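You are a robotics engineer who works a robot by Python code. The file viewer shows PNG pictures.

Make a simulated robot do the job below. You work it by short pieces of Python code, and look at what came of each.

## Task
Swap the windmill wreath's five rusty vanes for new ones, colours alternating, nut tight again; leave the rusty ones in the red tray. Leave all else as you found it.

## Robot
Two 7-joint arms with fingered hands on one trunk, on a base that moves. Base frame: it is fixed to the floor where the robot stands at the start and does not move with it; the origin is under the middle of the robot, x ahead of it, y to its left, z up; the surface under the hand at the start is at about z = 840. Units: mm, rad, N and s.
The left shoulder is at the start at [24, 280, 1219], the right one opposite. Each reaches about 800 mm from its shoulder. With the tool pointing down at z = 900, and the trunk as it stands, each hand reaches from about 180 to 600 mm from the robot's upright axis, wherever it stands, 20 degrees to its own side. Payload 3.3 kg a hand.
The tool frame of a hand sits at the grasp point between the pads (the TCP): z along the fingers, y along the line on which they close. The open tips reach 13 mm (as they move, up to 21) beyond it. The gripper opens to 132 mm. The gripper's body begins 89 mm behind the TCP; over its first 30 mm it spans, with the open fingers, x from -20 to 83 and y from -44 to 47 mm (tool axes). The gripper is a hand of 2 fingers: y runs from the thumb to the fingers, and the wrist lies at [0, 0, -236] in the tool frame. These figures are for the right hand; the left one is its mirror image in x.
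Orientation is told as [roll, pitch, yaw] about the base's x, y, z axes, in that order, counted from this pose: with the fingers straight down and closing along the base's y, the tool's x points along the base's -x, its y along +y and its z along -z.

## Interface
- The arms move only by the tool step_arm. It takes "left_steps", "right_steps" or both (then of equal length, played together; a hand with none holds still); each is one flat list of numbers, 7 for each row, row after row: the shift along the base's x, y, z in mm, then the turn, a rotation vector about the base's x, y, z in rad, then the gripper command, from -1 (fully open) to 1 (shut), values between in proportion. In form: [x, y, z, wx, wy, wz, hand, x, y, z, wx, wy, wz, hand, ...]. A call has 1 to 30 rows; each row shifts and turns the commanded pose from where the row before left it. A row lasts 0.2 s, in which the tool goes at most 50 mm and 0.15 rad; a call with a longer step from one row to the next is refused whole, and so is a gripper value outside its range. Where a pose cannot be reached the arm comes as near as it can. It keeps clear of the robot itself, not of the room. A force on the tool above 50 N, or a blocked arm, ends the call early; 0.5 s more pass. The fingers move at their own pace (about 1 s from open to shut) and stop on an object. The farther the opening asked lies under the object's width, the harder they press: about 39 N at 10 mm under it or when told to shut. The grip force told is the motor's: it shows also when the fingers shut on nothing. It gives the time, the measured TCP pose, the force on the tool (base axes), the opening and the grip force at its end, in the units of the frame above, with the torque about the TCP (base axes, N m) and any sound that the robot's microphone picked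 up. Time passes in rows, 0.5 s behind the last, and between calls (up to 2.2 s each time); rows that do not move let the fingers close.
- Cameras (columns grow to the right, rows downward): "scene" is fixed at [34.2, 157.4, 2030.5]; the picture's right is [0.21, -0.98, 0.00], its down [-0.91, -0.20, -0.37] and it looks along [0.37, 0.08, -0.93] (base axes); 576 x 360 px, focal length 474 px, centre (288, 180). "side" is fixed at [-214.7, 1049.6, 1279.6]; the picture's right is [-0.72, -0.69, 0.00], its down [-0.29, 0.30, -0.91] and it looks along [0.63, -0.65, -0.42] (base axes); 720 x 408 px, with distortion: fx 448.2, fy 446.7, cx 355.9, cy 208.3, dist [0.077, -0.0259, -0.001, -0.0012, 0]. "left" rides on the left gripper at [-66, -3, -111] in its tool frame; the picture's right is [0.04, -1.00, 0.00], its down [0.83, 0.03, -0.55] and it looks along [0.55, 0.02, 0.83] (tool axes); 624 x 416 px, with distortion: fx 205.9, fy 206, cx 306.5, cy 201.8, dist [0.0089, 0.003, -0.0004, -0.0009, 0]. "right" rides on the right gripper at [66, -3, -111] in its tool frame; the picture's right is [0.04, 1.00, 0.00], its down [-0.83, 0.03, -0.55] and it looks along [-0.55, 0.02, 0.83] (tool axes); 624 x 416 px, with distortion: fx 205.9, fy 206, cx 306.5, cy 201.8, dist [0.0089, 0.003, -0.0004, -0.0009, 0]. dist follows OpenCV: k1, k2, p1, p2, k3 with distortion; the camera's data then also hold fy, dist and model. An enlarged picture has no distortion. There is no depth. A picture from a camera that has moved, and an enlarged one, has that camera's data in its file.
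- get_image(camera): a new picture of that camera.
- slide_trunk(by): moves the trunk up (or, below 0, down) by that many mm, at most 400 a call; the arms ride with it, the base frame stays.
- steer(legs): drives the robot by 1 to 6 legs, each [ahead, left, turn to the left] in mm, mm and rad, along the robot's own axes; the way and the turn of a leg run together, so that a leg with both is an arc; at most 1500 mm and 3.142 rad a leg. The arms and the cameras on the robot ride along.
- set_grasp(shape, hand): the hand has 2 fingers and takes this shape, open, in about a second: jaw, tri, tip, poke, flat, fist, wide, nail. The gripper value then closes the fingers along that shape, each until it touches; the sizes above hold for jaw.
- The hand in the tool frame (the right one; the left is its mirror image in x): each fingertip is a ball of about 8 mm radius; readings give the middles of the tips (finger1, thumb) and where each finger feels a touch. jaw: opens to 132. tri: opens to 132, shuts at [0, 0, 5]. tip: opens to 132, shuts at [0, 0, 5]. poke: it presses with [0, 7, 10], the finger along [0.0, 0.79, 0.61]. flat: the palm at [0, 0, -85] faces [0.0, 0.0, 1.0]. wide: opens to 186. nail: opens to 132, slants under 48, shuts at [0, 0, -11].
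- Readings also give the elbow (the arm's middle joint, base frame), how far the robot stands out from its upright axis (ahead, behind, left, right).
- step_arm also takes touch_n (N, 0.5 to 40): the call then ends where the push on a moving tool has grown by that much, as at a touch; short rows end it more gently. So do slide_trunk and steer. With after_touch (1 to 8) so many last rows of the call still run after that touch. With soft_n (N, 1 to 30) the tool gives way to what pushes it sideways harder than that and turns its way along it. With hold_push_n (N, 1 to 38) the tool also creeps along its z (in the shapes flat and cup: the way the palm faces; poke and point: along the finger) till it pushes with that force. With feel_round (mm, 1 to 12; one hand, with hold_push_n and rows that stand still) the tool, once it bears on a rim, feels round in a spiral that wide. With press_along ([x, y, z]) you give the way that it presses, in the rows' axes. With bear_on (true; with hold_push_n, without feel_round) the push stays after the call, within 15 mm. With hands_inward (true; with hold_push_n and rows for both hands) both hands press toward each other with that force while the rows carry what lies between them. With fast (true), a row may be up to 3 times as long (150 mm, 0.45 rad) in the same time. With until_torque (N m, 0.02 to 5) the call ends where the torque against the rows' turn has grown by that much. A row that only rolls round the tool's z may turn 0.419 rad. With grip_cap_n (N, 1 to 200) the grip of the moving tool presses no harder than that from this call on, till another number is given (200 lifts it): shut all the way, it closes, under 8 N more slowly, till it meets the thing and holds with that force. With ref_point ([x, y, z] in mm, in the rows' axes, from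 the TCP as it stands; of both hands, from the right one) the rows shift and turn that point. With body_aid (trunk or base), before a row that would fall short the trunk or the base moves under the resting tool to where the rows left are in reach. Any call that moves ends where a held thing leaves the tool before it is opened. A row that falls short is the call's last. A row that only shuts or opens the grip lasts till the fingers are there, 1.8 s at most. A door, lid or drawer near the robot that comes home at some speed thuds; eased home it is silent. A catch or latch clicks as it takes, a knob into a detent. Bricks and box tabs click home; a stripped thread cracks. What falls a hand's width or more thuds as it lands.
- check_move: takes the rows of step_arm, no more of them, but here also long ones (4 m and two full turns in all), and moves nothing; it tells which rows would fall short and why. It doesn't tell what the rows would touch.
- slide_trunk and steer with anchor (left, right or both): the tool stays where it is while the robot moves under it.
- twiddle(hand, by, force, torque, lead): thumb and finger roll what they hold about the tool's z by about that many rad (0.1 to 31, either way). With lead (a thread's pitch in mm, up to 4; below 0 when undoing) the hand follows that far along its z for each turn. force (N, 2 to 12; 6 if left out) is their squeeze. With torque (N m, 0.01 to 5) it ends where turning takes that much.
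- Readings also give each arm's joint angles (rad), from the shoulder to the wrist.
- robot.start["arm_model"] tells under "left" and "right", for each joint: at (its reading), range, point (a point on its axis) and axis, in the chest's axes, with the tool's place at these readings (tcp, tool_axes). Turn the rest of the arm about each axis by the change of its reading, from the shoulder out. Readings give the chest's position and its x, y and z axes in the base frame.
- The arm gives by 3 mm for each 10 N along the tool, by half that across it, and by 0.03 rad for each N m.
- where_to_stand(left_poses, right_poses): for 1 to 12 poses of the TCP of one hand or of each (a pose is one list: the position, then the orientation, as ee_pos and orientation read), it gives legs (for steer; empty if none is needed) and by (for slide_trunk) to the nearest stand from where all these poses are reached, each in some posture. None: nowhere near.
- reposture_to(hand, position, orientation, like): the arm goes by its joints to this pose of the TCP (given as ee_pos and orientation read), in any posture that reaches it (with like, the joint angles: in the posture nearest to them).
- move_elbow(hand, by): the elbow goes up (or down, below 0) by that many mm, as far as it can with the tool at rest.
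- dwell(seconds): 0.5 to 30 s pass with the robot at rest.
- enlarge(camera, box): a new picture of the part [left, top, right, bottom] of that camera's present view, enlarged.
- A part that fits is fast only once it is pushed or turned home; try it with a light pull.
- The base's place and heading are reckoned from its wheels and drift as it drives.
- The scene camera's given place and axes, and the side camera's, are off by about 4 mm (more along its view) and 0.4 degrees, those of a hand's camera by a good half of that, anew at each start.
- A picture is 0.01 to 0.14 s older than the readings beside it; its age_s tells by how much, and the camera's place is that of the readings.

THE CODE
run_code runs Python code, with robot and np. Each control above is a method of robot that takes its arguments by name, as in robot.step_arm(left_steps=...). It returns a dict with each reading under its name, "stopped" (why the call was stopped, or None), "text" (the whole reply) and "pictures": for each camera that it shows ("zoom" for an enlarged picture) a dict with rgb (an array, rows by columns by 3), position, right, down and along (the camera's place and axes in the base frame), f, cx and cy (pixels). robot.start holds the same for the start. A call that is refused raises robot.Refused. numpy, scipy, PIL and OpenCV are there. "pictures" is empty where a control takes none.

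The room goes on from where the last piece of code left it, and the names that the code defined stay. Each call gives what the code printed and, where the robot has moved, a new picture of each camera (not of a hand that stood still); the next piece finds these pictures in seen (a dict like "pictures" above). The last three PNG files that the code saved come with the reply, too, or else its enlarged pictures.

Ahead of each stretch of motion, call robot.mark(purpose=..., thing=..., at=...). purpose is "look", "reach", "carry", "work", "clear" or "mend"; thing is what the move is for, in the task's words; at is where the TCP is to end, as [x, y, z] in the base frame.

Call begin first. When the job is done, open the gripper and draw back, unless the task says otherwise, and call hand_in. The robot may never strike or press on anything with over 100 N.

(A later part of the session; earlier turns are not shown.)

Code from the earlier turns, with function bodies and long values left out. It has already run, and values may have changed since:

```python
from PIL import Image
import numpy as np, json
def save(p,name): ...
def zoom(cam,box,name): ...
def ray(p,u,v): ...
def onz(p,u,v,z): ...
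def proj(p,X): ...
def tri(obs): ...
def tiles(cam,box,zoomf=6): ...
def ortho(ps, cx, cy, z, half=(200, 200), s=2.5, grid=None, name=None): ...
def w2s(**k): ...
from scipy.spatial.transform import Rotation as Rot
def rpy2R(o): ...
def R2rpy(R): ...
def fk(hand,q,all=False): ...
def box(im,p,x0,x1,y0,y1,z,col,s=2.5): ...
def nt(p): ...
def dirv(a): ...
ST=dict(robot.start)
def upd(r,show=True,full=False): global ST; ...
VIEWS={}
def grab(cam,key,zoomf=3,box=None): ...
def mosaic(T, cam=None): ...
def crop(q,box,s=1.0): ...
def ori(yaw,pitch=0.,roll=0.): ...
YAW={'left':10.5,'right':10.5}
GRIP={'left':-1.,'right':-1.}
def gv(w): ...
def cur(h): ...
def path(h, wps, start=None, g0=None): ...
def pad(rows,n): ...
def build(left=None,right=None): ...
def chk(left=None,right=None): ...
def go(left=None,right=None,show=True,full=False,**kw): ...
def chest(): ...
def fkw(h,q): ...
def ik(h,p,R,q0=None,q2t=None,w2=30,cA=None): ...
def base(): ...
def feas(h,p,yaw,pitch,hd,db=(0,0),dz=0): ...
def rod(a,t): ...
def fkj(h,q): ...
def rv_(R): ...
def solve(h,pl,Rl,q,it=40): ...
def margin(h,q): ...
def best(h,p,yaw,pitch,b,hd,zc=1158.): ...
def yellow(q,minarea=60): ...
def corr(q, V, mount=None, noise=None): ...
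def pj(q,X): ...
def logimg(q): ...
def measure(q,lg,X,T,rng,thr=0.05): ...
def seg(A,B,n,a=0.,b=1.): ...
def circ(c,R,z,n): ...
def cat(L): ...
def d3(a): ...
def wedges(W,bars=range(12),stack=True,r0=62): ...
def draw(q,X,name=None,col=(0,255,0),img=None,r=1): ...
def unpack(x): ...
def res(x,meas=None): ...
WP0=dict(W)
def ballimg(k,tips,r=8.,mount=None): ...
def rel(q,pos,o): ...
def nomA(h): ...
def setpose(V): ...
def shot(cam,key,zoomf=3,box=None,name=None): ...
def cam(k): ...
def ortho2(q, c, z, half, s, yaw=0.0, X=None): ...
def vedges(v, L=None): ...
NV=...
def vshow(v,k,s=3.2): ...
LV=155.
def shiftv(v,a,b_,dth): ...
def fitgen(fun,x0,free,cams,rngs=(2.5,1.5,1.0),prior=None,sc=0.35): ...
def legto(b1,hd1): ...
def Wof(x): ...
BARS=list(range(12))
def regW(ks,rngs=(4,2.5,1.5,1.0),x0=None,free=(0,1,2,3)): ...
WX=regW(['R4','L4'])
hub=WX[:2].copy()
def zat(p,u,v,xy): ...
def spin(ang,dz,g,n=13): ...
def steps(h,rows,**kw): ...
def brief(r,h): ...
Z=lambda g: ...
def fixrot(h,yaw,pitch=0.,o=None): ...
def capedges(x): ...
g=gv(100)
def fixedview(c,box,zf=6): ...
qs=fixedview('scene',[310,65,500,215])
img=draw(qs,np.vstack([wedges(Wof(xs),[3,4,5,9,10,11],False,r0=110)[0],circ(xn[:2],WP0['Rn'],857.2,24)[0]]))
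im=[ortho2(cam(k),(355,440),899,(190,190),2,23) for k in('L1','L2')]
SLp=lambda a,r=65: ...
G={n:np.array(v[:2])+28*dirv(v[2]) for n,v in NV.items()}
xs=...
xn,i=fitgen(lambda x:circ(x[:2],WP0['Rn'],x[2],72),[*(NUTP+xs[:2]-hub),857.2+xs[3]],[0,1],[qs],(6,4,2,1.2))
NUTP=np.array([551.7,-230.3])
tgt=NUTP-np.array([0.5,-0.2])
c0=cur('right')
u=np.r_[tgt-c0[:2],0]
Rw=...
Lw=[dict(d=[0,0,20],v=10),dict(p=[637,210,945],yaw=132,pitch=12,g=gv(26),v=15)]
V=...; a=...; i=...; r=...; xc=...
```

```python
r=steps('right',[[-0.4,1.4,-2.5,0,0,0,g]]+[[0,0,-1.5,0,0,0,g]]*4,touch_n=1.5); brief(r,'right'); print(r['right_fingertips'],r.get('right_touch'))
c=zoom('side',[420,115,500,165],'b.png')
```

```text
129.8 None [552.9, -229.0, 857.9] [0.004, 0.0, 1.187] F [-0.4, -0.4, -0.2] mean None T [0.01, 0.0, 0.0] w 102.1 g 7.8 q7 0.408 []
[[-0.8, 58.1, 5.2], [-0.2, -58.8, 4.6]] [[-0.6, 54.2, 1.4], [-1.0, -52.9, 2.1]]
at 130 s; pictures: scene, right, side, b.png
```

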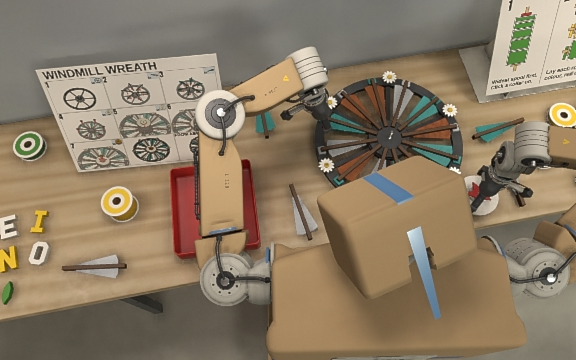

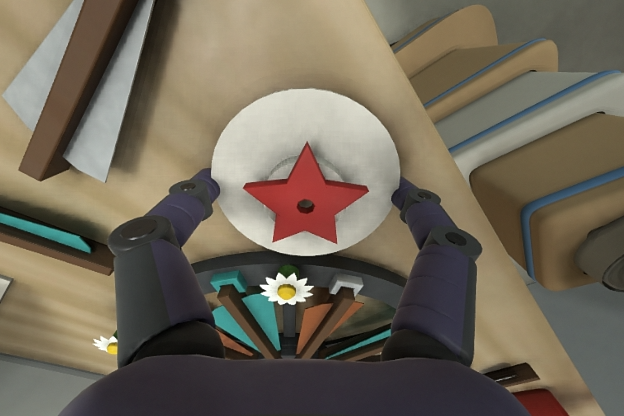

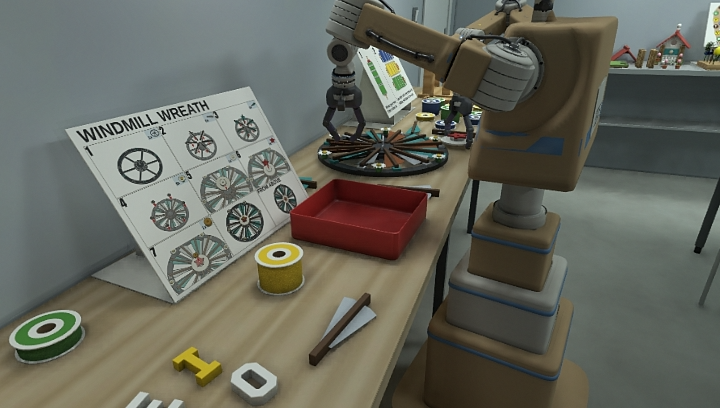

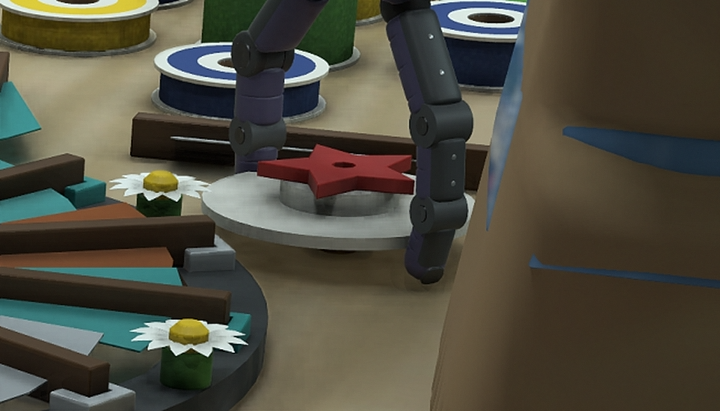

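```python
r=steps('right',[[0,0,-0.8,0,0,0,g],Z(g),Z(g),Z(g)]); brief(r,'right')
robot.mark(purpose='clear',thing='cap with the star',at=[552,-230,930])
r=steps('right',[Z(gv(116)),Z(gv(126)),Z(-1)]); brief(r,'right'); print(r['right_fingertips'],r.get('right_touch'))
shot('right','R14',4,[150,50,470,300]); V=VIEWS['R14']
xc,i=fitgen(capedges,[*V['pos'][:2],V['pos'][2]+4,0,0,0,0,33],[0,1,2,3,4,5,6,7],[cam('R14')],(4,3,2,1,0.7),prior=[10,10,10,50,50,2,2,10]); print(xc,i,V['pos'])
if r.get('right_touch') is None:
    r=go(right=[dict(d=[0,0,15],v=8),dict(d=[0,0,65],v=33)])
c=zoom('side',[420,115,500,165],'b.png')
```

```text
130.8 None [553.1, -229.0, 857.6] [0.004, 0.0, 1.187] F [0.7, 1.3, 1.3] mean [0.41, -0.16, 0.91] T [0.0, 0.01, 0.01] w 101.9 g 6.5 q7 0.408 []
132.6 None [553.5, -229.6, 856.9] [0.004, 0.0, 1.187] F [0.4, -0.2, 0.0] mean [-0.06, -0.12, 0.15] T [0.0, 0.0, -0.05] w 132.0 g 0.1 q7 0.407 []
[[0.3, 73.8, 4.7], [-0.3, -74.3, 5.3]] None
[ 551.66 -229.06  861.92    5.02   -4.45   -0.32    0.09   33.18] (196, 0.99, 0.06) [ 551.41 -228.95  857.7 ]
t 133.9 stopped: None
  left [636.5, 210.4, 942.6] [-0.002, 0.205, 2.303] F [-0.6, 0.3, 0.6] T [-0.04, -0.02, -0.02] w 26.4 g 0.0
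  right [552.5, -228.6, 935.9] [0.001, -0.003, 1.188] F [-0.8, 0.2, -0.2] T [0.0, 0.0, -0.01] w 132.0 g 0.0
at 134 s; pictures: scene, right, side, b.png
```

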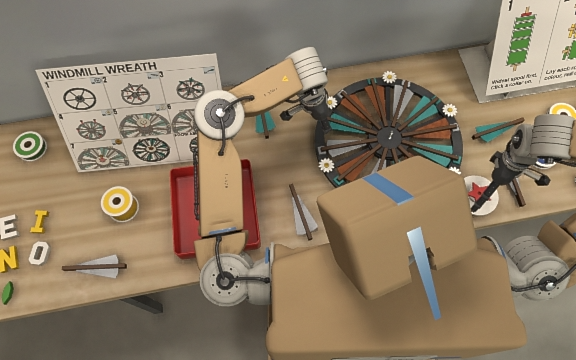

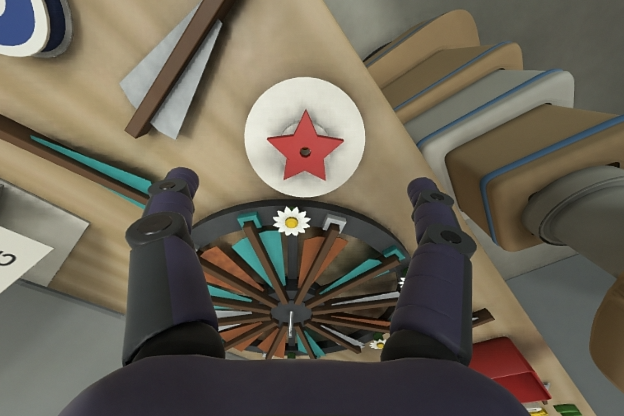

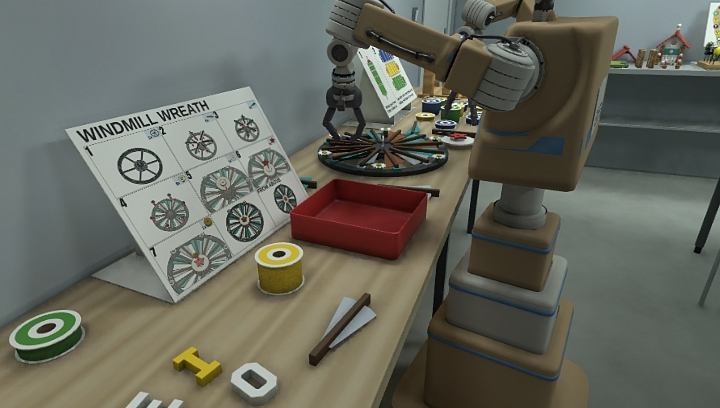

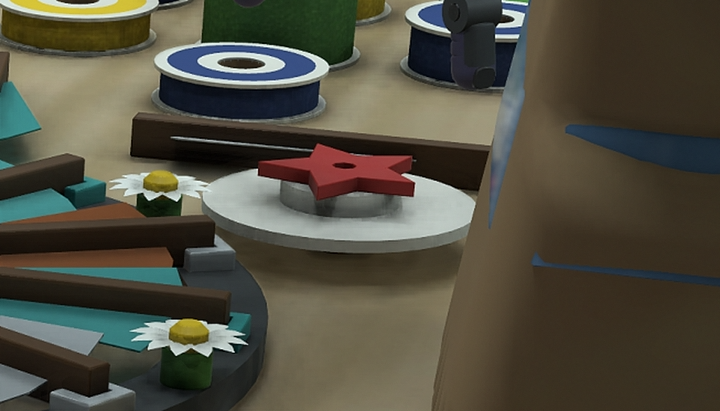

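```python
CAPP=xc.copy(); shot('right','R15',3,[0,0,624,300])
lg_=legto((203,-58),-5); print(lg_)
robot.mark(purpose='reach',thing='rusty vane',at=[673,-23,942])
b0,h0=base(); r=upd(robot.steer(legs=[lg_])); b1,h1=base(); print(b1,h1)
for h in YAW: YAW[h]+=h1-h0
STACK=False
shot('left','L6',3,[0,0,624,340],'a.png'); xl=regW(['L6'],(6,4,2.5,1.5,1)); print(VIEWS['L6']['pos'])
```

```text
[-6.552025206867089, -83.21911342553081, -0.3292664625997165]
t 136.0 stopped: None
  left [674.1, -29.1, 940.9] [-0.004, 0.208, 1.96] F [0.2, -0.3, -0.4] T [-0.01, -0.01, 0.02] w 26.4 g 0.1
  right [448.3, -416.6, 937.1] [0.005, 0.0, 0.844] F [-0.1, 0.0, -0.6] T [0.0, 0.04, 0.0] w 132.0 g 0.0
[202.7 -59.9] -5.729577951308233
['L6'] [665.17  14.92  22.32  -0.69] (237, 0.76, 0.11)
[673.98 -31.68 941.53]
at 136 s; pictures: scene, right, left, side, a.png
```

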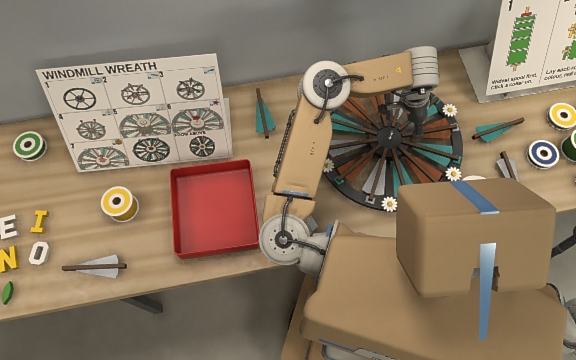

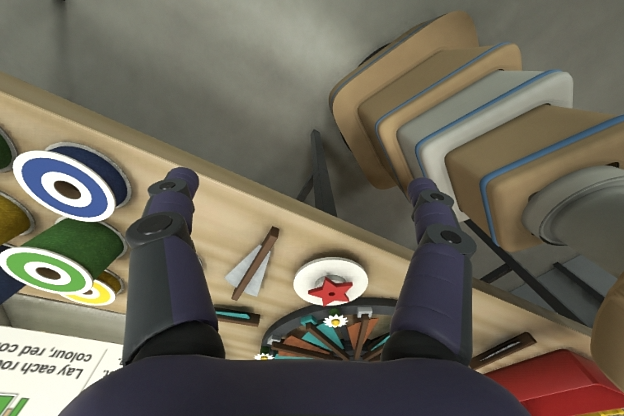

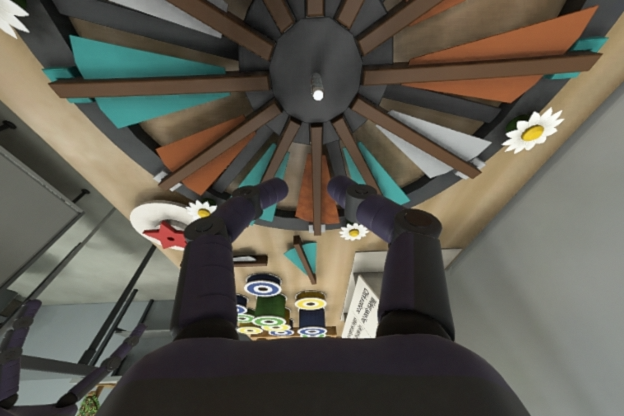

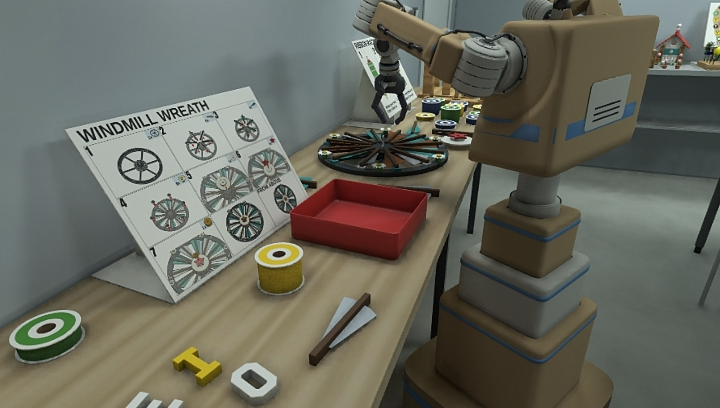

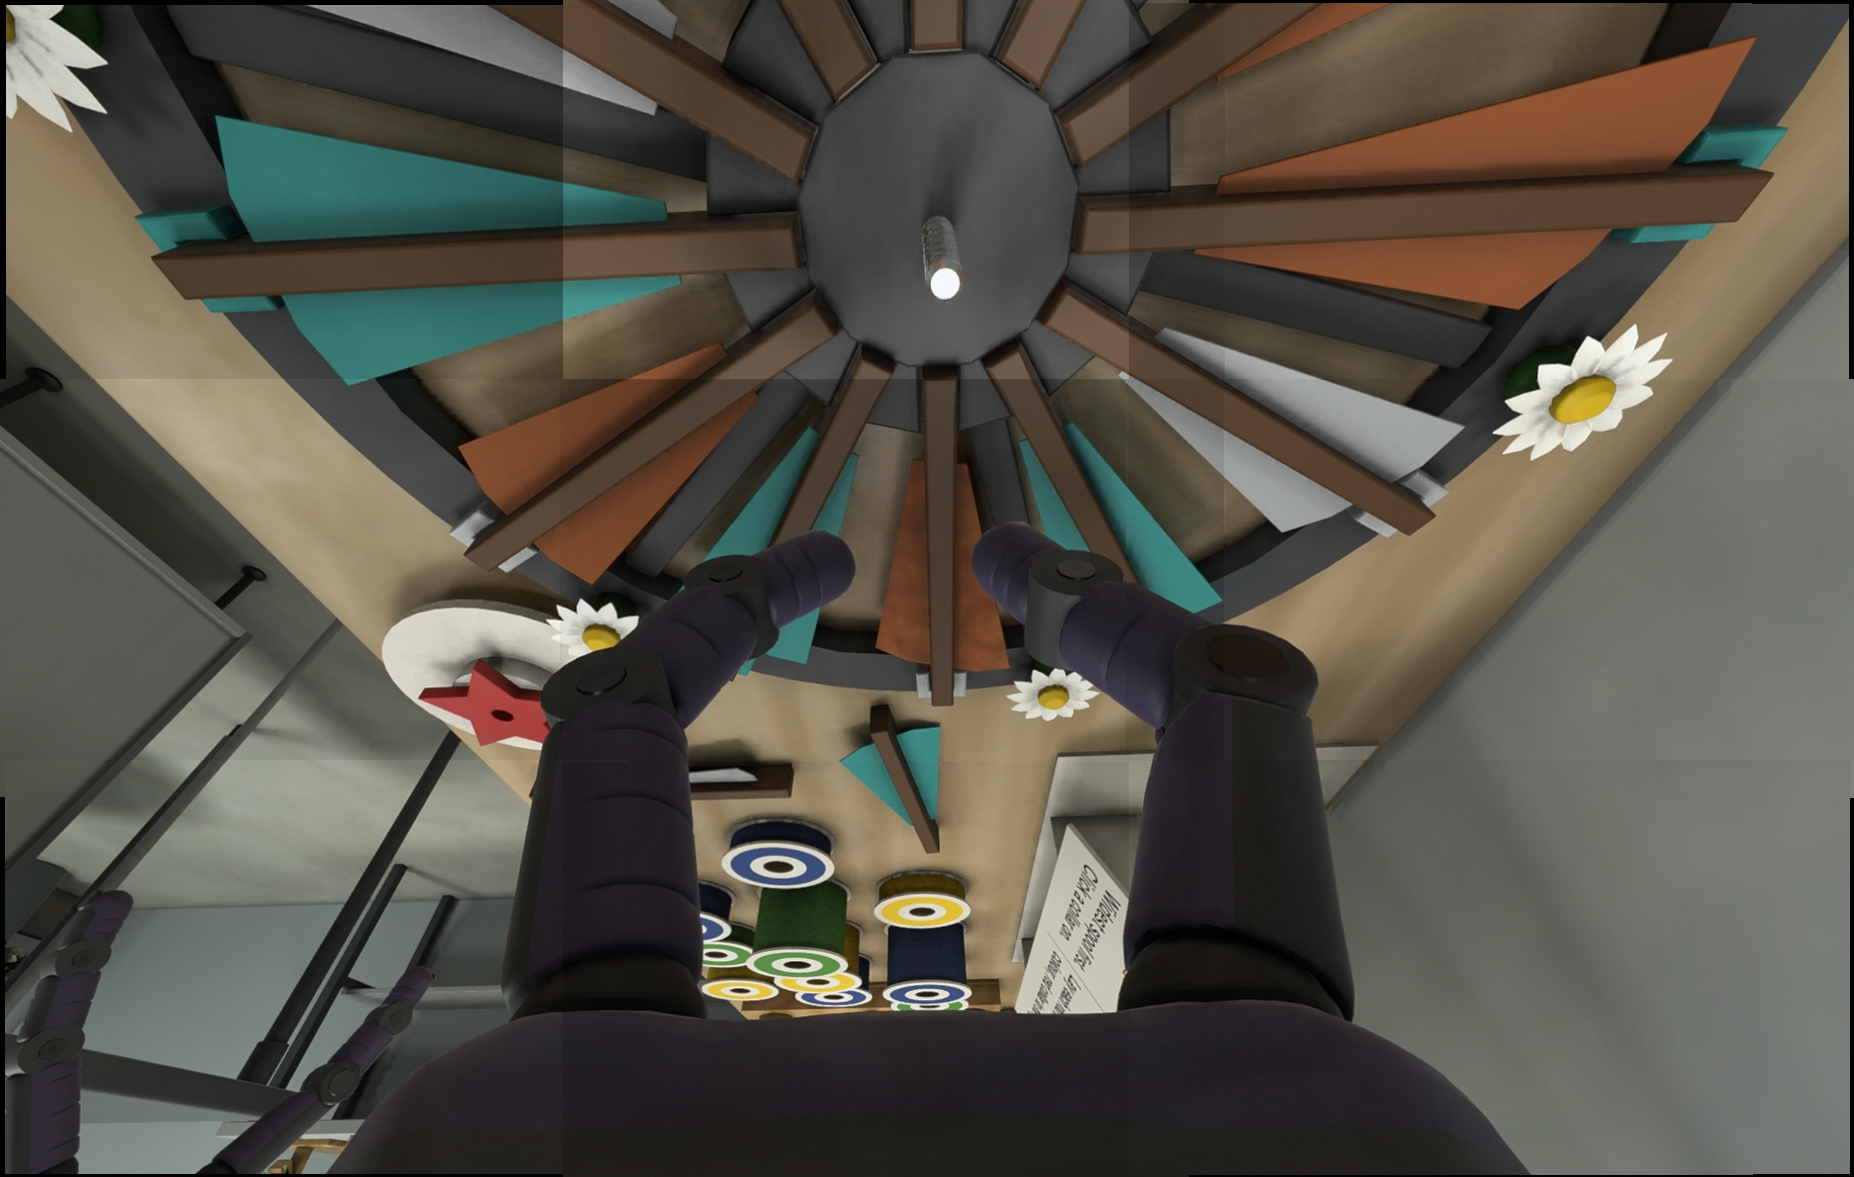

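```python
def reframe(x_old,x_new):
    a=np.radians(x_new[2]-x_old[2]); Rm=np.array([[np.cos(a),-np.sin(a)],[np.sin(a),np.cos(a)]])
    return lambda p:x_new[:2]+Rm@(np.array(p[:2])-x_old[:2]),np.degrees(a)
X_OLD=np.array([664.9,18.7,23.0]); NV0={k:list(v) for k,v in NV.items()}; TRAY0=(365.4,429.4,20.6)
def setframe(x):
    global WX,hub,NV,TRAY
    WX=np.array([x[0],x[1],x[2],0.]); hub=WX[:2].copy(); f,da=reframe(X_OLD,WX)
    NV={k:[*f(v),v[2]+da,v[3],v[4]] for k,v in NV0.items()}; TRAY=(*f(TRAY0),TRAY0[2]+da)
setframe(xl); print(NV,TRAY)
def totool(k,u,v,x):
    V=VIEWS[k]; q=cam(k); o,d=ray(q,u+.5,v+.5); Rt=rpy2R(V['ori']); o=Rt.T@(o-V['pos']); d=Rt.T@d; return o+d*(x-o[0])/d[0]
for x in(-10,-12):
    print(x,totool('L6',726,573,x),totool('L6',1076,569,x),totool('L6',602,678,x-2),totool('L6',1249,655,x-2))
print(ST['left_fingertips'],totool('L6',822,563,0),totool('L6',1005,556,0))
a=zoom('side',[365,85,415,130],'a.png'); b=zoom('left',[225,155,395,245],'b.png')
```

```text
{'T1': [np.float64(751.9824430974005), np.float64(403.3341288481481), np.float64(203.09347369452337), np.float64(860.5), np.float64(0.0)], 'T2': [np.float64(805.0286218873933), np.float64(-345.84446802155264), np.float64(122.04843907427514), np.float64(860.5), np.float64(0.0)], 'G1': [np.float64(482.56971888876694), np.float64(250.80078527107122), np.float64(210.1323502036839), np.float64(860.5), np.float64(0.0)], 'G2': [np.float64(151.71332223237607), np.float64(760.8209851030538), np.float64(284.3059543470868), np.float64(860.5), np.float64(0.0)], 'G3': [np.float64(548.6443018352124), np.float64(-352.4089322271224), np.float64(21.67681096786408), np.float64(860.5), np.float64(0.0)]} (np.float64(370.53047496467667), np.float64(429.11882377637284), np.float64(19.92451303124243))
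-10 [-10.    34.69 -14.66] [-10.   -31.06 -17.85] [-12.    44.28 -47.41] [-12.   -48.95 -46.9 ]
-12 [-12.    33.4  -18.14] [-12.   -30.11 -21.22] [-14.    42.62 -49.85] [-14.   -47.33 -49.37]
[[0.1, 21.1, 4.6], [0.4, -21.6, 5.4]] [ 0.   19.91  5.67] [  0.   -21.44   5.82]
at 136 s; pictures: a.png, b.png
```

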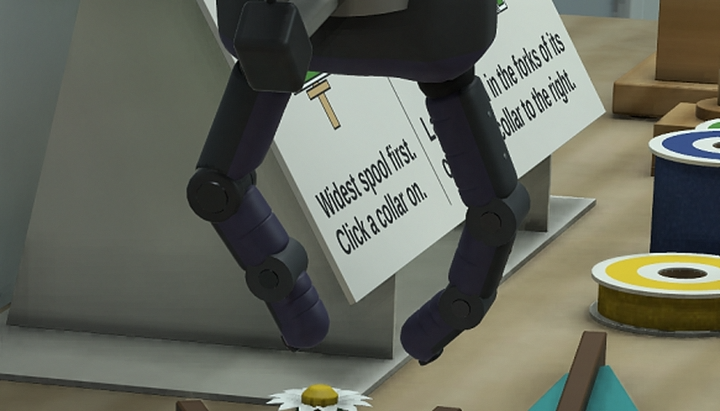

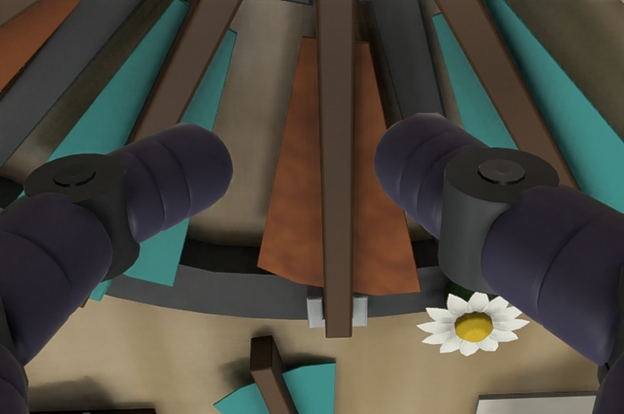

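```python
RG=63.8; DEP=4.0
def tcpfor(tip,yaw,pitch): return np.array(tip)-5*ori(yaw,pitch)[:,2]
def near(a,ref): return a+360*np.round((ref-a)/360)
def slotpose(h,k,x,pitch,ref,up=0.,r=None,dep=None):
    a=x[2]+30*k; yaw=near(a+(180 if h=='left' else 0),ref)
    tip=[*(x[:2]+(r or RG)*dirv(a)),WP0['zb']+x[3]-(dep or DEP)+up]; return tcpfor(tip,yaw,pitch),yaw
nview=[100]
def look(h,zf=3,box=(0,0,624,350)):
    nview[0]+=1; k='%s%d'%(h[0],nview[0]); shot(h,k,zf,list(box))
    for kk in [kk for kk in VIEWS if kk[0] in 'lr' and int(kk[1:])<nview[0]-6]: del VIEWS[kk]
    return k
def delta(k,p,yaw,pitch):
    V=VIEWS[k]; return np.array(p)-V['pos'],Rot.from_matrix(ori(yaw,pitch)@rpy2R(V['ori']).T).as_rotvec()
def wedges(W,bars=range(12),stack=True,r0=None):
    r0=r0 or (62 if stack else 38)
    c=np.array([W['cx'],W['cy'],0]); Z_=np.array([0,0,1.]); L=[]
    for k in bars:
        a=W['th']+30*k; e=d3(a); l=d3(a+90); o=c+W['zb']*Z_
        for sg in(1,-1): L.append(seg(o+r0*e+sg*W['w']/2*l,o+(W['ro']-2)*e+sg*W['w']/2*l,18))
        L.append(seg(o+W['ro']*e-2.5*l,o+W['ro']*e+2.5*l,4))
        if not stack: L.append(seg(o+(W['ro']-LV)*e-2.5*l,o+(W['ro']-LV)*e+2.5*l,4))
    L.append(circ(c,W['Rr'],W['zr'],120))
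    if stack:
        L.append(circ(c,W['Rc'],W['zc'],90))
    return cat(L)
xl=regW(['L6'],(2,1.5,1)); setframe(xl)
p,yaw=slotpose('left',9,WX,12,113,up=14)
robot.mark(purpose='reach',thing='rusty vane',at=list(slotpose('left',9,WX,12,113)[0]))
r=go(left=[dict(p=p+[0,0,12],yaw=yaw,pitch=12,g=gv(16),v=22),dict(p=p,v=12)]); print(r['left_fingertips'])
k=look('left'); x=regW([k],(3,2,1.2,1)); pg,yaw=slotpose('left',9,x,12,113); d,rv=delta(k,pg,yaw,12); print(d,rv)
a=zoom('left',[200,60,420,300],'a.png')
```

```text
['L6'] [665.22  14.87  22.31  -0.77] (369, 0.68, 0.17)
t 137.1 stopped: None
  left [689.4, -44.1, 891.9] [-0.002, 0.206, 1.962] F [-0.7, 0.0, -0.9] T [-0.02, 0.0, 0.01] w 14.9 g 0.0
  right [448.1, -416.8, 937.1] [0.005, 0.0, 0.844] F [0.4, 0.5, 0.5] T [0.0, -0.01, 0.0] w 132.0 g 0.1
[[0.4, 13.4, 4.5], [-0.6, -16.7, 5.4]]
['l101'] [665.1   15.    22.38  -0.45] (284, 0.65, 0.25)
[ -0.4    2.53 -14.85] [-0.  0. -0.]
at 137 s; pictures: scene, left, side, a.png
```

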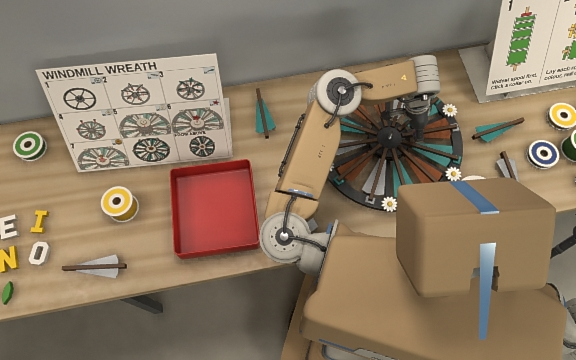

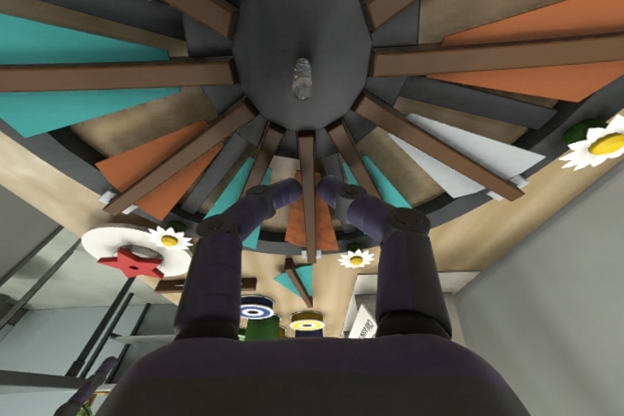

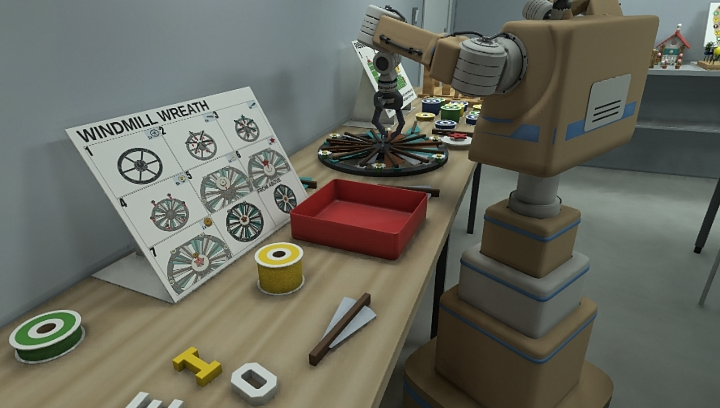

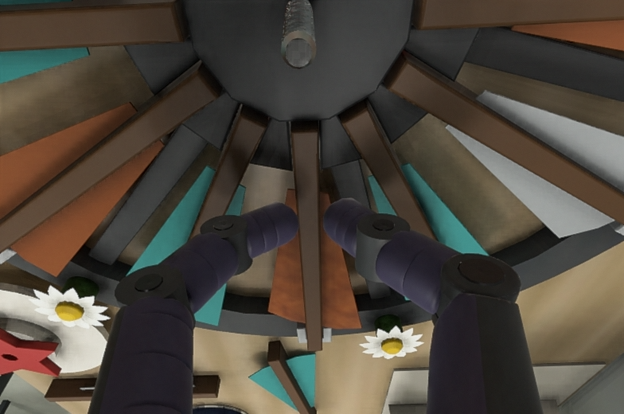

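```python
def tool2(k,p,u,v,x=0):
    V=VIEWS[k]; q=corr(p,V); o,d_=ray(q,u+.5,v+.5); Rt=rpy2R(V['ori']); o=Rt.T@(o-V['pos']); d_=Rt.T@d_; return o+d_*(x-o[0])/d_[0]
print(tool2(k,a,297,222),tool2(k,a,325,220))
g=gv(19.5)
r=steps('left',[[d[0],d[1],-2,*rv,g],Z(g)]+[[0,0,(d[2]+2)/4,0,0,0,g]]*4,touch_n=2.5); brief(r,'left'); print(r['left_fingertips'],r.get('left_touch'))
k=look('left'); x=regW([k],(3,2,1.2,1)); pg,yaw=slotpose('left',9,x,12,113); d,rv=delta(k,pg,yaw,12); print(d,rv)
a=zoom('left',[240,130,380,240],'a.png')
```

```text
[0.   3.23 3.14] [ 0.   -7.65  3.91]
138.8 None [689.9, -42.5, 876.6] [0.007, 0.213, 1.963] F [0.2, 0.8, 1.0] mean None T [-0.01, -0.01, 0.04] w 20.1 g 0.2 q7 0.11 []
[[-0.1, 18.9, 4.3], [0.0, -17.7, 5.3]] [[-3.8, 29.7, 3.1], None]
['l102'] [665.77  16.17  22.3   -0.17] (266, 0.67, 0.26)
[ 0.12  0.43 -1.32] [ 0.01 -0.   -0.  ]
at 139 s; pictures: scene, left, side, a.png
```

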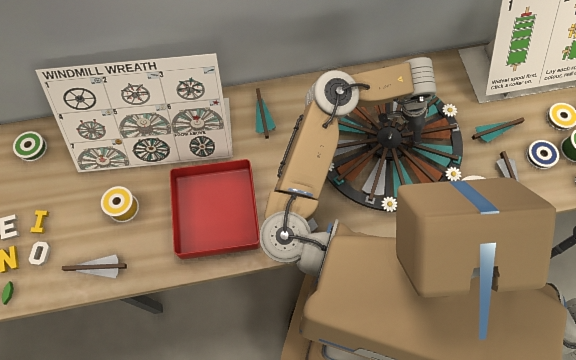

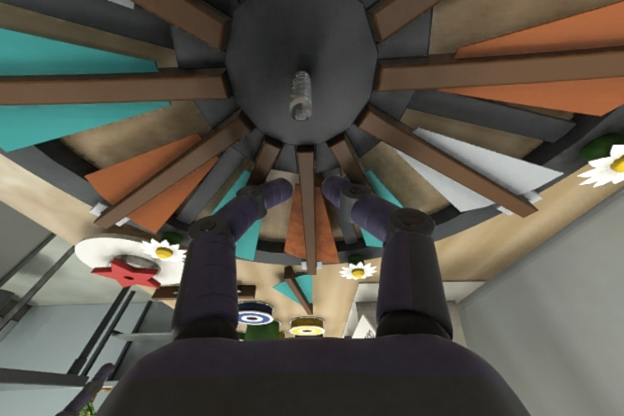

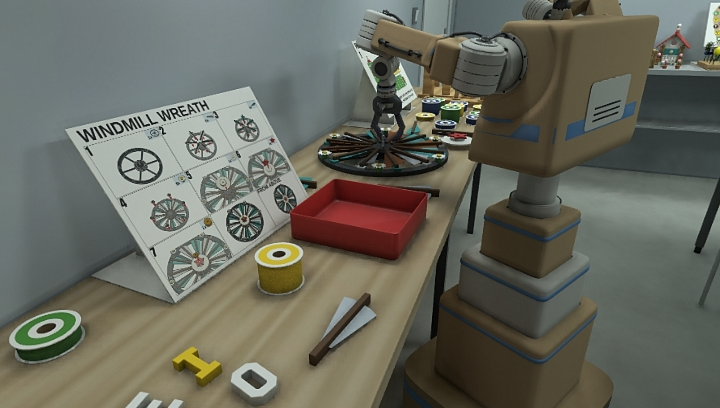

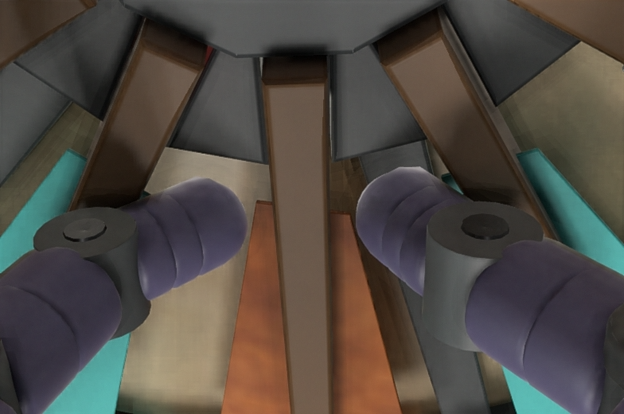

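```python
r=steps('left',[[0,0,-0.8,0,0,0,1],Z(1),Z(1),Z(1)],grip_cap_n=15); brief(r,'left'); print(r['left_fingertips'],r.get('left_touch'))
if r['left_width']<12:
    robot.mark(purpose='carry',thing='rusty vane',at=[689,-43,900])
    r=steps('left',[[0,0,2,0,0,0,1]]*2+[[0,0,3,0,0,0,1]]*4+[Z(1),Z(1)],touch_n=5); brief(r,'left'); print(r['left_fingertips'],r.get('left_touch'))
a=zoom('left',[200,110,420,320],'a.png'); b=zoom('side',[345,110,425,165],'b.png')
```

```text
140.4 None [689.2, -42.4, 875.7] [0.007, 0.212, 1.963] F [-1.6, 1.8, 0.6] mean [-0.72, 1.9, 0.74] T [0.04, 0.04, 0.01] w 7.5 g 15.1 q7 0.108 []
[[-0.1, 11.2, 5.3], [0.1, -10.1, 2.4]] [[1.5, 6.0, 10.1], [0.9, -6.0, 4.4]]
142.2 None [690.5, -41.4, 891.2] [0.007, 0.212, 1.963] F [-0.3, 0.3, -0.8] mean [-0.16, -0.28, -0.08] T [0.03, 0.01, -0.01] w 7.5 g 15.0 q7 0.106 []
[[-0.1, 11.2, 5.3], [0.1, -10.1, 2.4]] [[2.3, 7.3, 9.7], [0.9, -5.8, 5.3]]
at 142 s; pictures: scene, left, side, a.png, b.png
```

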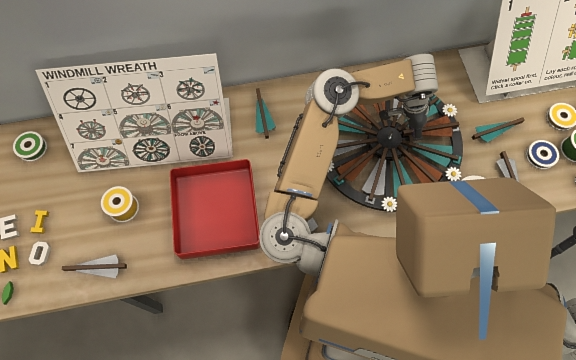

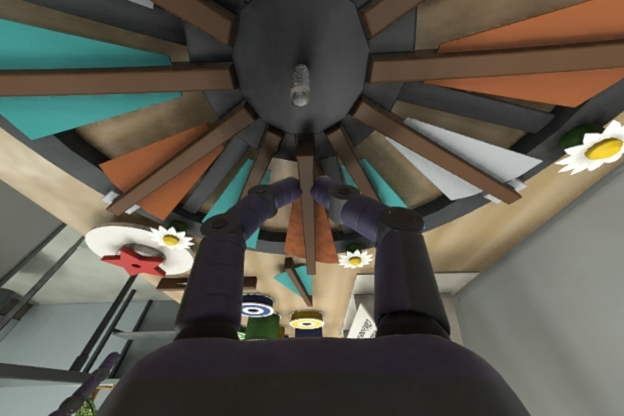

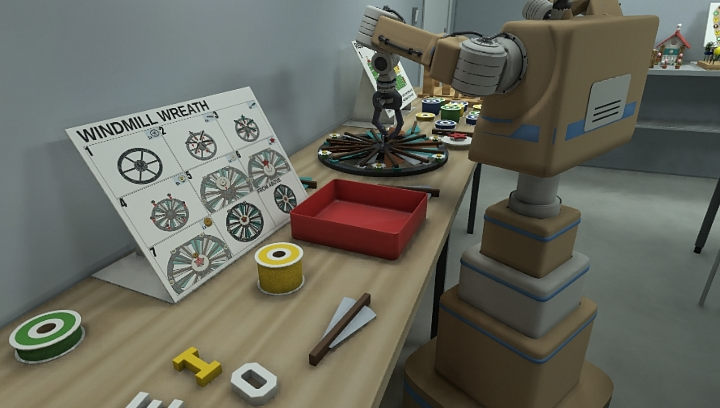

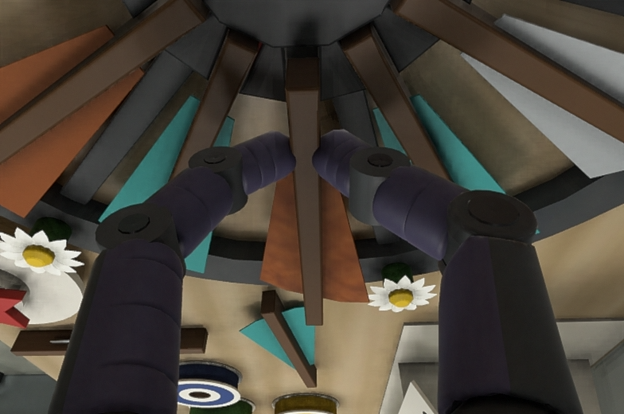

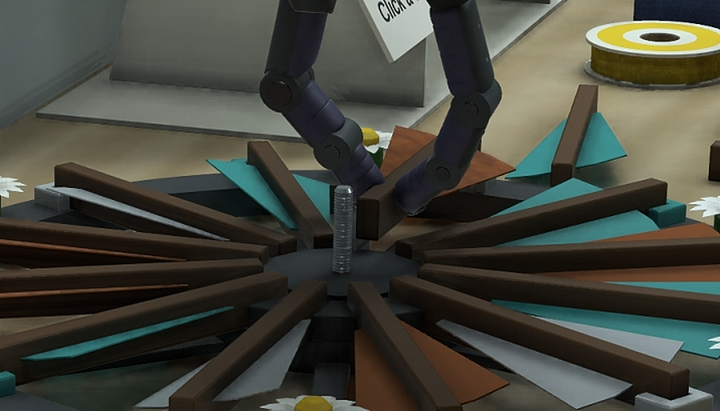

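```python
BARS.remove(9)
def lane(n,t=50): return np.array(TRAY[:2])+n*dirv(TRAY[2])+t*dirv(TRAY[2]+90)
pl=lane(46); c0=cur('left')
Lw=[dict(d=[0,0,30],v=30),dict(d=[-8,14,28],v=40),dict(p=[*pl,945],yaw=TRAY[2]+90+8,pitch=12,v=48)]
r=chk(left=Lw+[dict(p=[*pl,864])])
if 'every row' in r['text']:
    robot.mark(purpose='carry',thing='rusty vane',at=[*pl,864])
    r=go(left=Lw); print(r['left_fingertips'],r.get('left_touch'))
    k=look('left'); Image.fromarray(ortho2(cam(k),TRAY[:2],900,(170,170),2.5,TRAY[2],X=np.array([[*lane(a,b),900] for a in(-115,0,115) for b in(-104.5,0,104.5)]))).save('a.png')
```

```text
17 rows: left hand would fall short: row 11, 12, 13, 14, 15 (row 11: joint 1, 3, 5 at its end (1 is at the shoulder); short by 35.0 mm and 0.0 rad; another posture of the arm reaches the last pose; with body_aid the robot looks for a place from which the rows are in reach)
left fingertips at the last pose, as now bent (base frame): [[386.0, 484.0, 860.0], [404.0, 494.0, 862.0]]
at 142 s; pictures: scene, side
```

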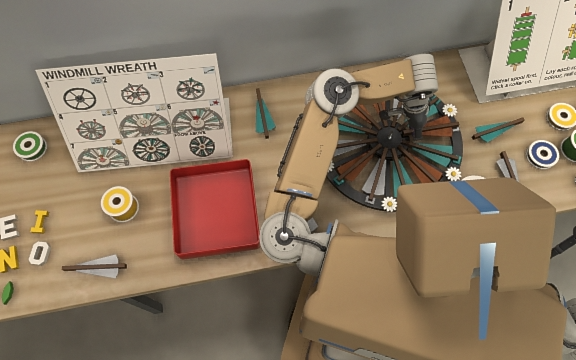

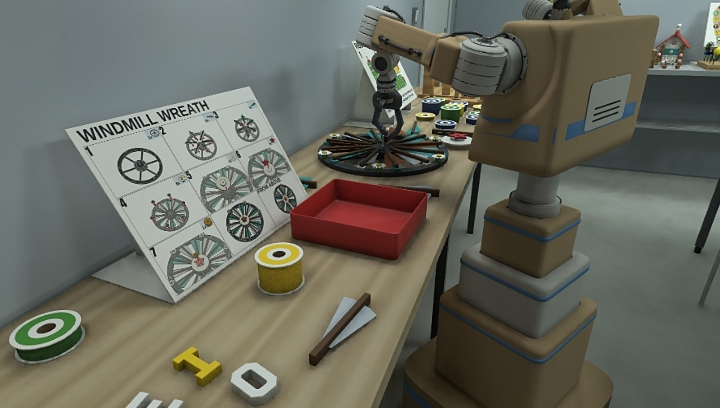

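```python
def short(r):
    t=r['text'].split('\n')[0]; return t[:230]
def chq(h,W):
    o,e,n=build(**{h:W}); rows=o[h]
    if n>30:
        # merge the first rows pairwise
        while len(rows)>30:
            i=np.argmin([np.linalg.norm(rows[j,:3]+rows[j+1,:3])+300*np.linalg.norm(rows[j,3:6]+rows[j+1,3:6]) for j in range(len(rows)-1)])
            m=rows[i+1].copy(); m[:3]+=rows[i,:3]; m[3:6]=(Rot.from_rotvec(rows[i+1,3:6])*Rot.from_rotvec(rows[i,3:6])).as_rotvec(); rows=np.vstack([rows[:i],m,rows[i+2:]])
    r=robot.check_move(**{h+'_steps':[float(x) for x in rows.ravel()]}); t=short(r); print(n,t); return 'every row' in t
for via,zz in(((590,230),935),((560,330),930),((600,330),930)):
    for lane_n in(46,-46):
        pl=lane(lane_n)
        Lw=[dict(d=[0,0,28],v=30),dict(d=[-4,14,22],v=40),dict(p=[*via,zz],v=48),dict(p=[*pl,zz],yaw=TRAY[2]+98,pitch=12,v=48),dict(p=[*pl,864],v=25)]
        chq('left',Lw)
print(ST['left_joint angles'])
b0,h0=base()
for zc in(1158,1220):
    for p in([*lane(46),930],[*lane(46),864],[*lane(-46),930],[480,400,930]):
        print(zc,np.round(p),best('left',p,118,12,b0,h0,zc))
```

```text
18 left hand would fall short: row 11, 12, 13, 14, 15 (row 11: joint 3, 5 at its end (1 is at the shoulder); short by 25.0 mm and 0.0 rad; another posture of the arm reaches the last pose; with body_aid the robot looks for a place fr
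19 left hand would fall short: row 11, 12, 13, 14, 15, 16 (row 11: joint 3, 5 at its end (1 is at the shoulder); short by 21.0 mm and 0.0 rad; another posture of the arm reaches the last pose; with body_aid the robot looks for a plac
18 left hand would fall short: row 11, 12, 13, 14, 15 (row 11: joint 3, 5 at its end (1 is at the shoulder); short by 19.0 mm and 0.0 rad; another posture of the arm reaches the last pose; with body_aid the robot looks for a place fr
19 left hand would fall short: row 11, 12, 13, 14, 15, 16 (row 11: joint 3, 5 at its end (1 is at the shoulder); short by 21.0 mm and 0.0 rad; another posture of the arm reaches the last pose; with body_aid the robot looks for a plac
19 left hand would fall short: row 12, 13, 14, 15, 16 (row 12: joint 3, 5 at its end (1 is at the shoulder); short by 28.0 mm and 0.017 rad; another posture of the arm reaches the last pose; with body_aid the robot looks for a place 
20 left hand would fall short: row 12, 13, 14, 15, 16, 17 (row 12: joint 3, 5 at its end (1 is at the shoulder); short by 32.0 mm and 0.017 rad; another posture of the arm reaches the last pose; with body_aid the robot looks for a pl
[1.838, 0.086, -1.862, 1.213, -1.171, 0.297, 0.106]
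1158 [397. 492. 930.] (np.float64(0.5106508661173854), array([ 0.81,  2.26, -1.09,  2.  , -1.07,  0.53, -1.  ]))
1158 [397. 492. 864.] (np.float64(0.5355643991170156), array([ 0.96,  2.13, -1.35,  1.98, -1.02,  0.35, -1.03]))
1158 [310. 460. 930.] (np.float64(0.27855534948180116), array([ 1.18,  2.48, -1.26,  2.23, -1.29,  0.48, -1.12]))
1158 [480 400 930] (np.float64(0.3307412641505163), array([ 0.69,  1.97, -0.66,  2.18, -1.23,  0.39, -0.53]))
1220 [397. 492. 930.] (np.float64(0.5340560909878007), array([ 0.97,  2.14, -1.33,  1.98, -1.04,  0.36, -1.03]))
1220 [397. 492. 864.] (np.float64(0.612554176965663), array([ 1.18,  2.02, -1.66,  1.9 , -0.97,  0.21, -1.1 ]))
1220 [310. 460. 930.] (np.float64(0.30752211816487307), array([ 1.36,  2.41, -1.53,  2.21, -1.28,  0.27, -1.16]))
1220 [480 400 930] (np.float64(0.3578596356341719), array([ 0.93,  1.84, -1.03,  2.16, -1.21,  0.19, -0.59]))
at 142 s; pictures: scene, side
```

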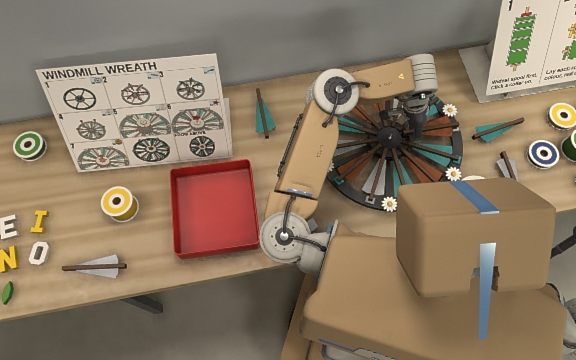

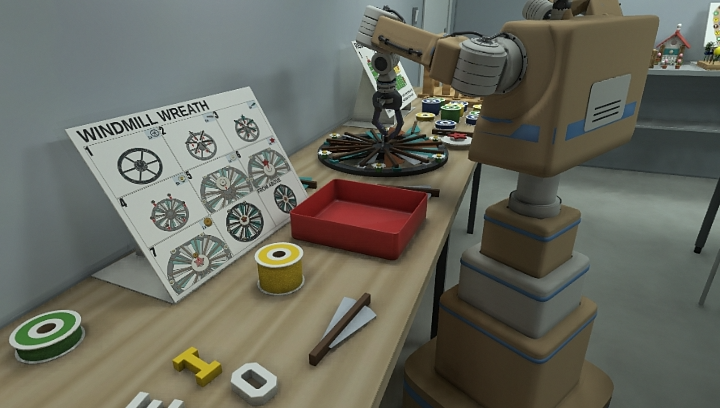

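```python
def chl(h,poses,dz=0,label='',quiet=False):
    # long rows between poses (x,y,z,yaw,pitch), as if the trunk stood dz higher
    c=cur(h); rows=[]; lab=[]
    P=([[c[0],c[1],c[2],c[3],c[4]]] if dz else [])+[list(p) for p in poses]
    for i,p in enumerate(P):
        t=np.array([p[0],p[1],p[2]-dz,p[3],p[4],0.]); n=int(np.ceil(abs(t[3]-c[3])/100+1e-6))
        for j in range(n):
            b_=c+(t-c)/(n-j); rows.append([*(b_[:3]-c[:3]),*Rot.from_matrix(ori(*b_[3:])@ori(*c[3:]).T).as_rotvec(),GRIP[h]]); c=b_; lab.append(i-(1 if dz else 0))
    r=robot.check_move(**{h+'_steps':[float(x) for x in np.array(rows).ravel()]}); t=short(r)
    if not quiet: print(label,dz,len(rows),t[t.find('row'):][:170])
    return 'every row' in t
def sp(k,pitch,ref,up=0): p,y=slotpose('left',k,WX,pitch,ref,up=up); return [*p,y,pitch]
def vp(n,pitch,ref,up=0,h='left'):
    v=NV[n]; y=near(v[2]+(180 if h=='left' else 0),ref); return [*tcpfor([*(np.array(v[:2])+28.1*dirv(v[2])),v[3]-DEP+up],y,pitch),y,pitch]
def tp(n,pitch,z,da=0): return [*lane(n),z,TRAY[2]+90+da,pitch]
for dz in(100,140,180,220):
    chl('left',[sp(9,12,113,55),tp(46,12,930),tp(46,12,864),tp(46,12,930),vp('G1',12,30,60),vp('G1',12,30),vp('G1',12,30,70),sp(9,12,113,55),sp(9,12,113)],dz,'G1 cycle')
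    chl('left',[sp(7,0,53,55),sp(7,0,53),sp(7,0,53,55),tp(16,0,930),tp(16,0,864),tp(16,0,930),vp('G2',0,104,75),vp('G2',0,104),vp('G2',0,104,75),tp(0,0,935),sp(7,0,53,55),sp(7,0,53)],dz,'G2 cycle')
```

```text
G1 cycle 100 10 row is in reach
G2 cycle 100 13 row 5, 6, 7, 8, 9, 10, 11, 12 (row 5: joint 4, 5 at its end (1 is at the shoulder); short by 162.0 mm and 0.279 rad; another posture of the arm reaches the last pose; wit
G1 cycle 140 10 row is in reach
G2 cycle 140 13 row 9, 10 (row 9: joint 3 at its end (1 is at the shoulder); short by 73.0 mm and 0.0 rad; another posture of the arm reaches the last pose; with body_aid the robot looks
G1 cycle 180 10 row is in reach
G2 cycle 180 13 row 8, 9, 10 (row 8: joint 3 at its end (1 is at the shoulder); short by 26.0 mm and 0.0 rad; another posture of the arm reaches the last pose; with body_aid the robot lo
G1 cycle 220 10 row is in reach
G2 cycle 220 13 row 8, 9, 10 (row 8: joint 3 at its end (1 is at the shoulder); short by 54.0 mm and 0.017 rad; another posture of the arm reaches the last pose; with body_aid the robot
at 142 s; pictures: scene, side
```

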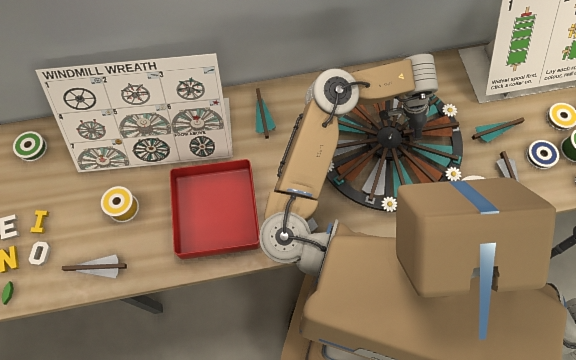

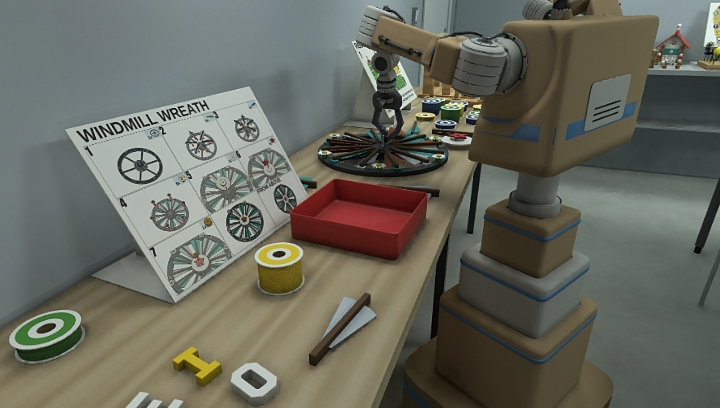

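```python
for dz in(140,160,180):
    for pt in(-20,-10,10):
        chl('left',[sp(7,0,53,55),sp(7,0,53),sp(7,0,53,55),tp(16,0,930),tp(16,0,864),tp(16,0,930),vp('G2',pt,104,75),vp('G2',pt,104),vp('G2',pt,104,75),[420,500,935,90,pt],sp(7,pt,53,55),sp(7,pt,53)],dz,'G2 cycle %d'%pt)
    chl('left',[sp(0,12,202,55),sp(0,12,202),sp(0,12,202,55),tp(-16,12,930),tp(-16,12,864),tp(-16,12,930),sp(1,8,232,55),sp(1,8,232),sp(1,8,232,55),tp(-46,8,930),tp(-46,8,864),tp(-46,8,930)],dz,'23,53')
    for pt in(0,-12):
        chl('left',[sp(4,0,-38,55),sp(4,0,-38),sp(4,0,-38,55),[*lane(50,0),930,20,0],[*lane(50,0),882,20,0],[*lane(50,0),930,20,0],vp('T1',pt,23,60),vp('T1',pt,23),vp('T1',pt,23,70),sp(4,pt,-38,55),sp(4,pt,-38)],dz,'143 T1 %d'%pt)
```

```text
G2 cycle -20 140 13 row 12, 13 (row 12: joint 5 at its end (1 is at the shoulder); short by 545.0 mm and 0.628 rad; the last pose is in reach with the trunk moved by -300.0 mm; with body_aid
G2 cycle -10 140 13 row is in reach
G2 cycle 10 140 13 row 8, 9, 10, 11 (row 8: joint 3 at its end (1 is at the shoulder); short by 44.0 mm and 0.017 rad; another posture of the arm reaches the last pose; with body_aid the ro
23,53 140 15 row is in reach
143 T1 0 140 13 row is in reach
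143 T1 -12 140 13 row is in reach
G2 cycle -20 160 13 row 12, 13 (row 12: the arm would meet the robot's body; short by 23.0 mm and 0.017 rad; the last pose is in reach with the trunk moved by -50.0 mm; with body_aid the rob
G2 cycle -10 160 13 row 9 (row 9: joint 3 at its end (1 is at the shoulder); short by 3.0 mm and 0.0 rad; the last pose is in reach with the trunk moved by -50.0 mm; with body_aid the robot 
G2 cycle 10 160 13 row 8, 9, 10, 11 (row 8: joint 3 at its end (1 is at the shoulder); short by 56.0 mm and 0.035 rad; another posture of the arm reaches the last pose; with body_aid the ro
23,53 160 15 row is in reach
143 T1 0 160 13 row is in reach
143 T1 -12 160 13 row is in reach
G2 cycle -20 180 13 row 12, 13 (row 12: the arm would meet the robot's body; short by 24.0 mm and 0.035 rad; the last pose is in reach with the trunk moved by -50.0 mm; with body_aid the rob
G2 cycle -10 180 13 row 9 (row 9: joint 3 at its end (1 is at the shoulder); short by 21.0 mm and 0.0 rad; another posture of the arm reaches the last pose; with body_aid the robot looks for
G2 cycle 10 180 13 row 8, 9, 10, 11 (row 8: joint 3 at its end (1 is at the shoulder); short by 68.0 mm and 0.052 rad; another posture of the arm reaches the last pose; with body_aid the ro
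23,53 180 15 row is in reach
143 T1 0 180 13 row is in reach
143 T1 -12 180 13 row is in reach
at 142 s; pictures: scene, side
```

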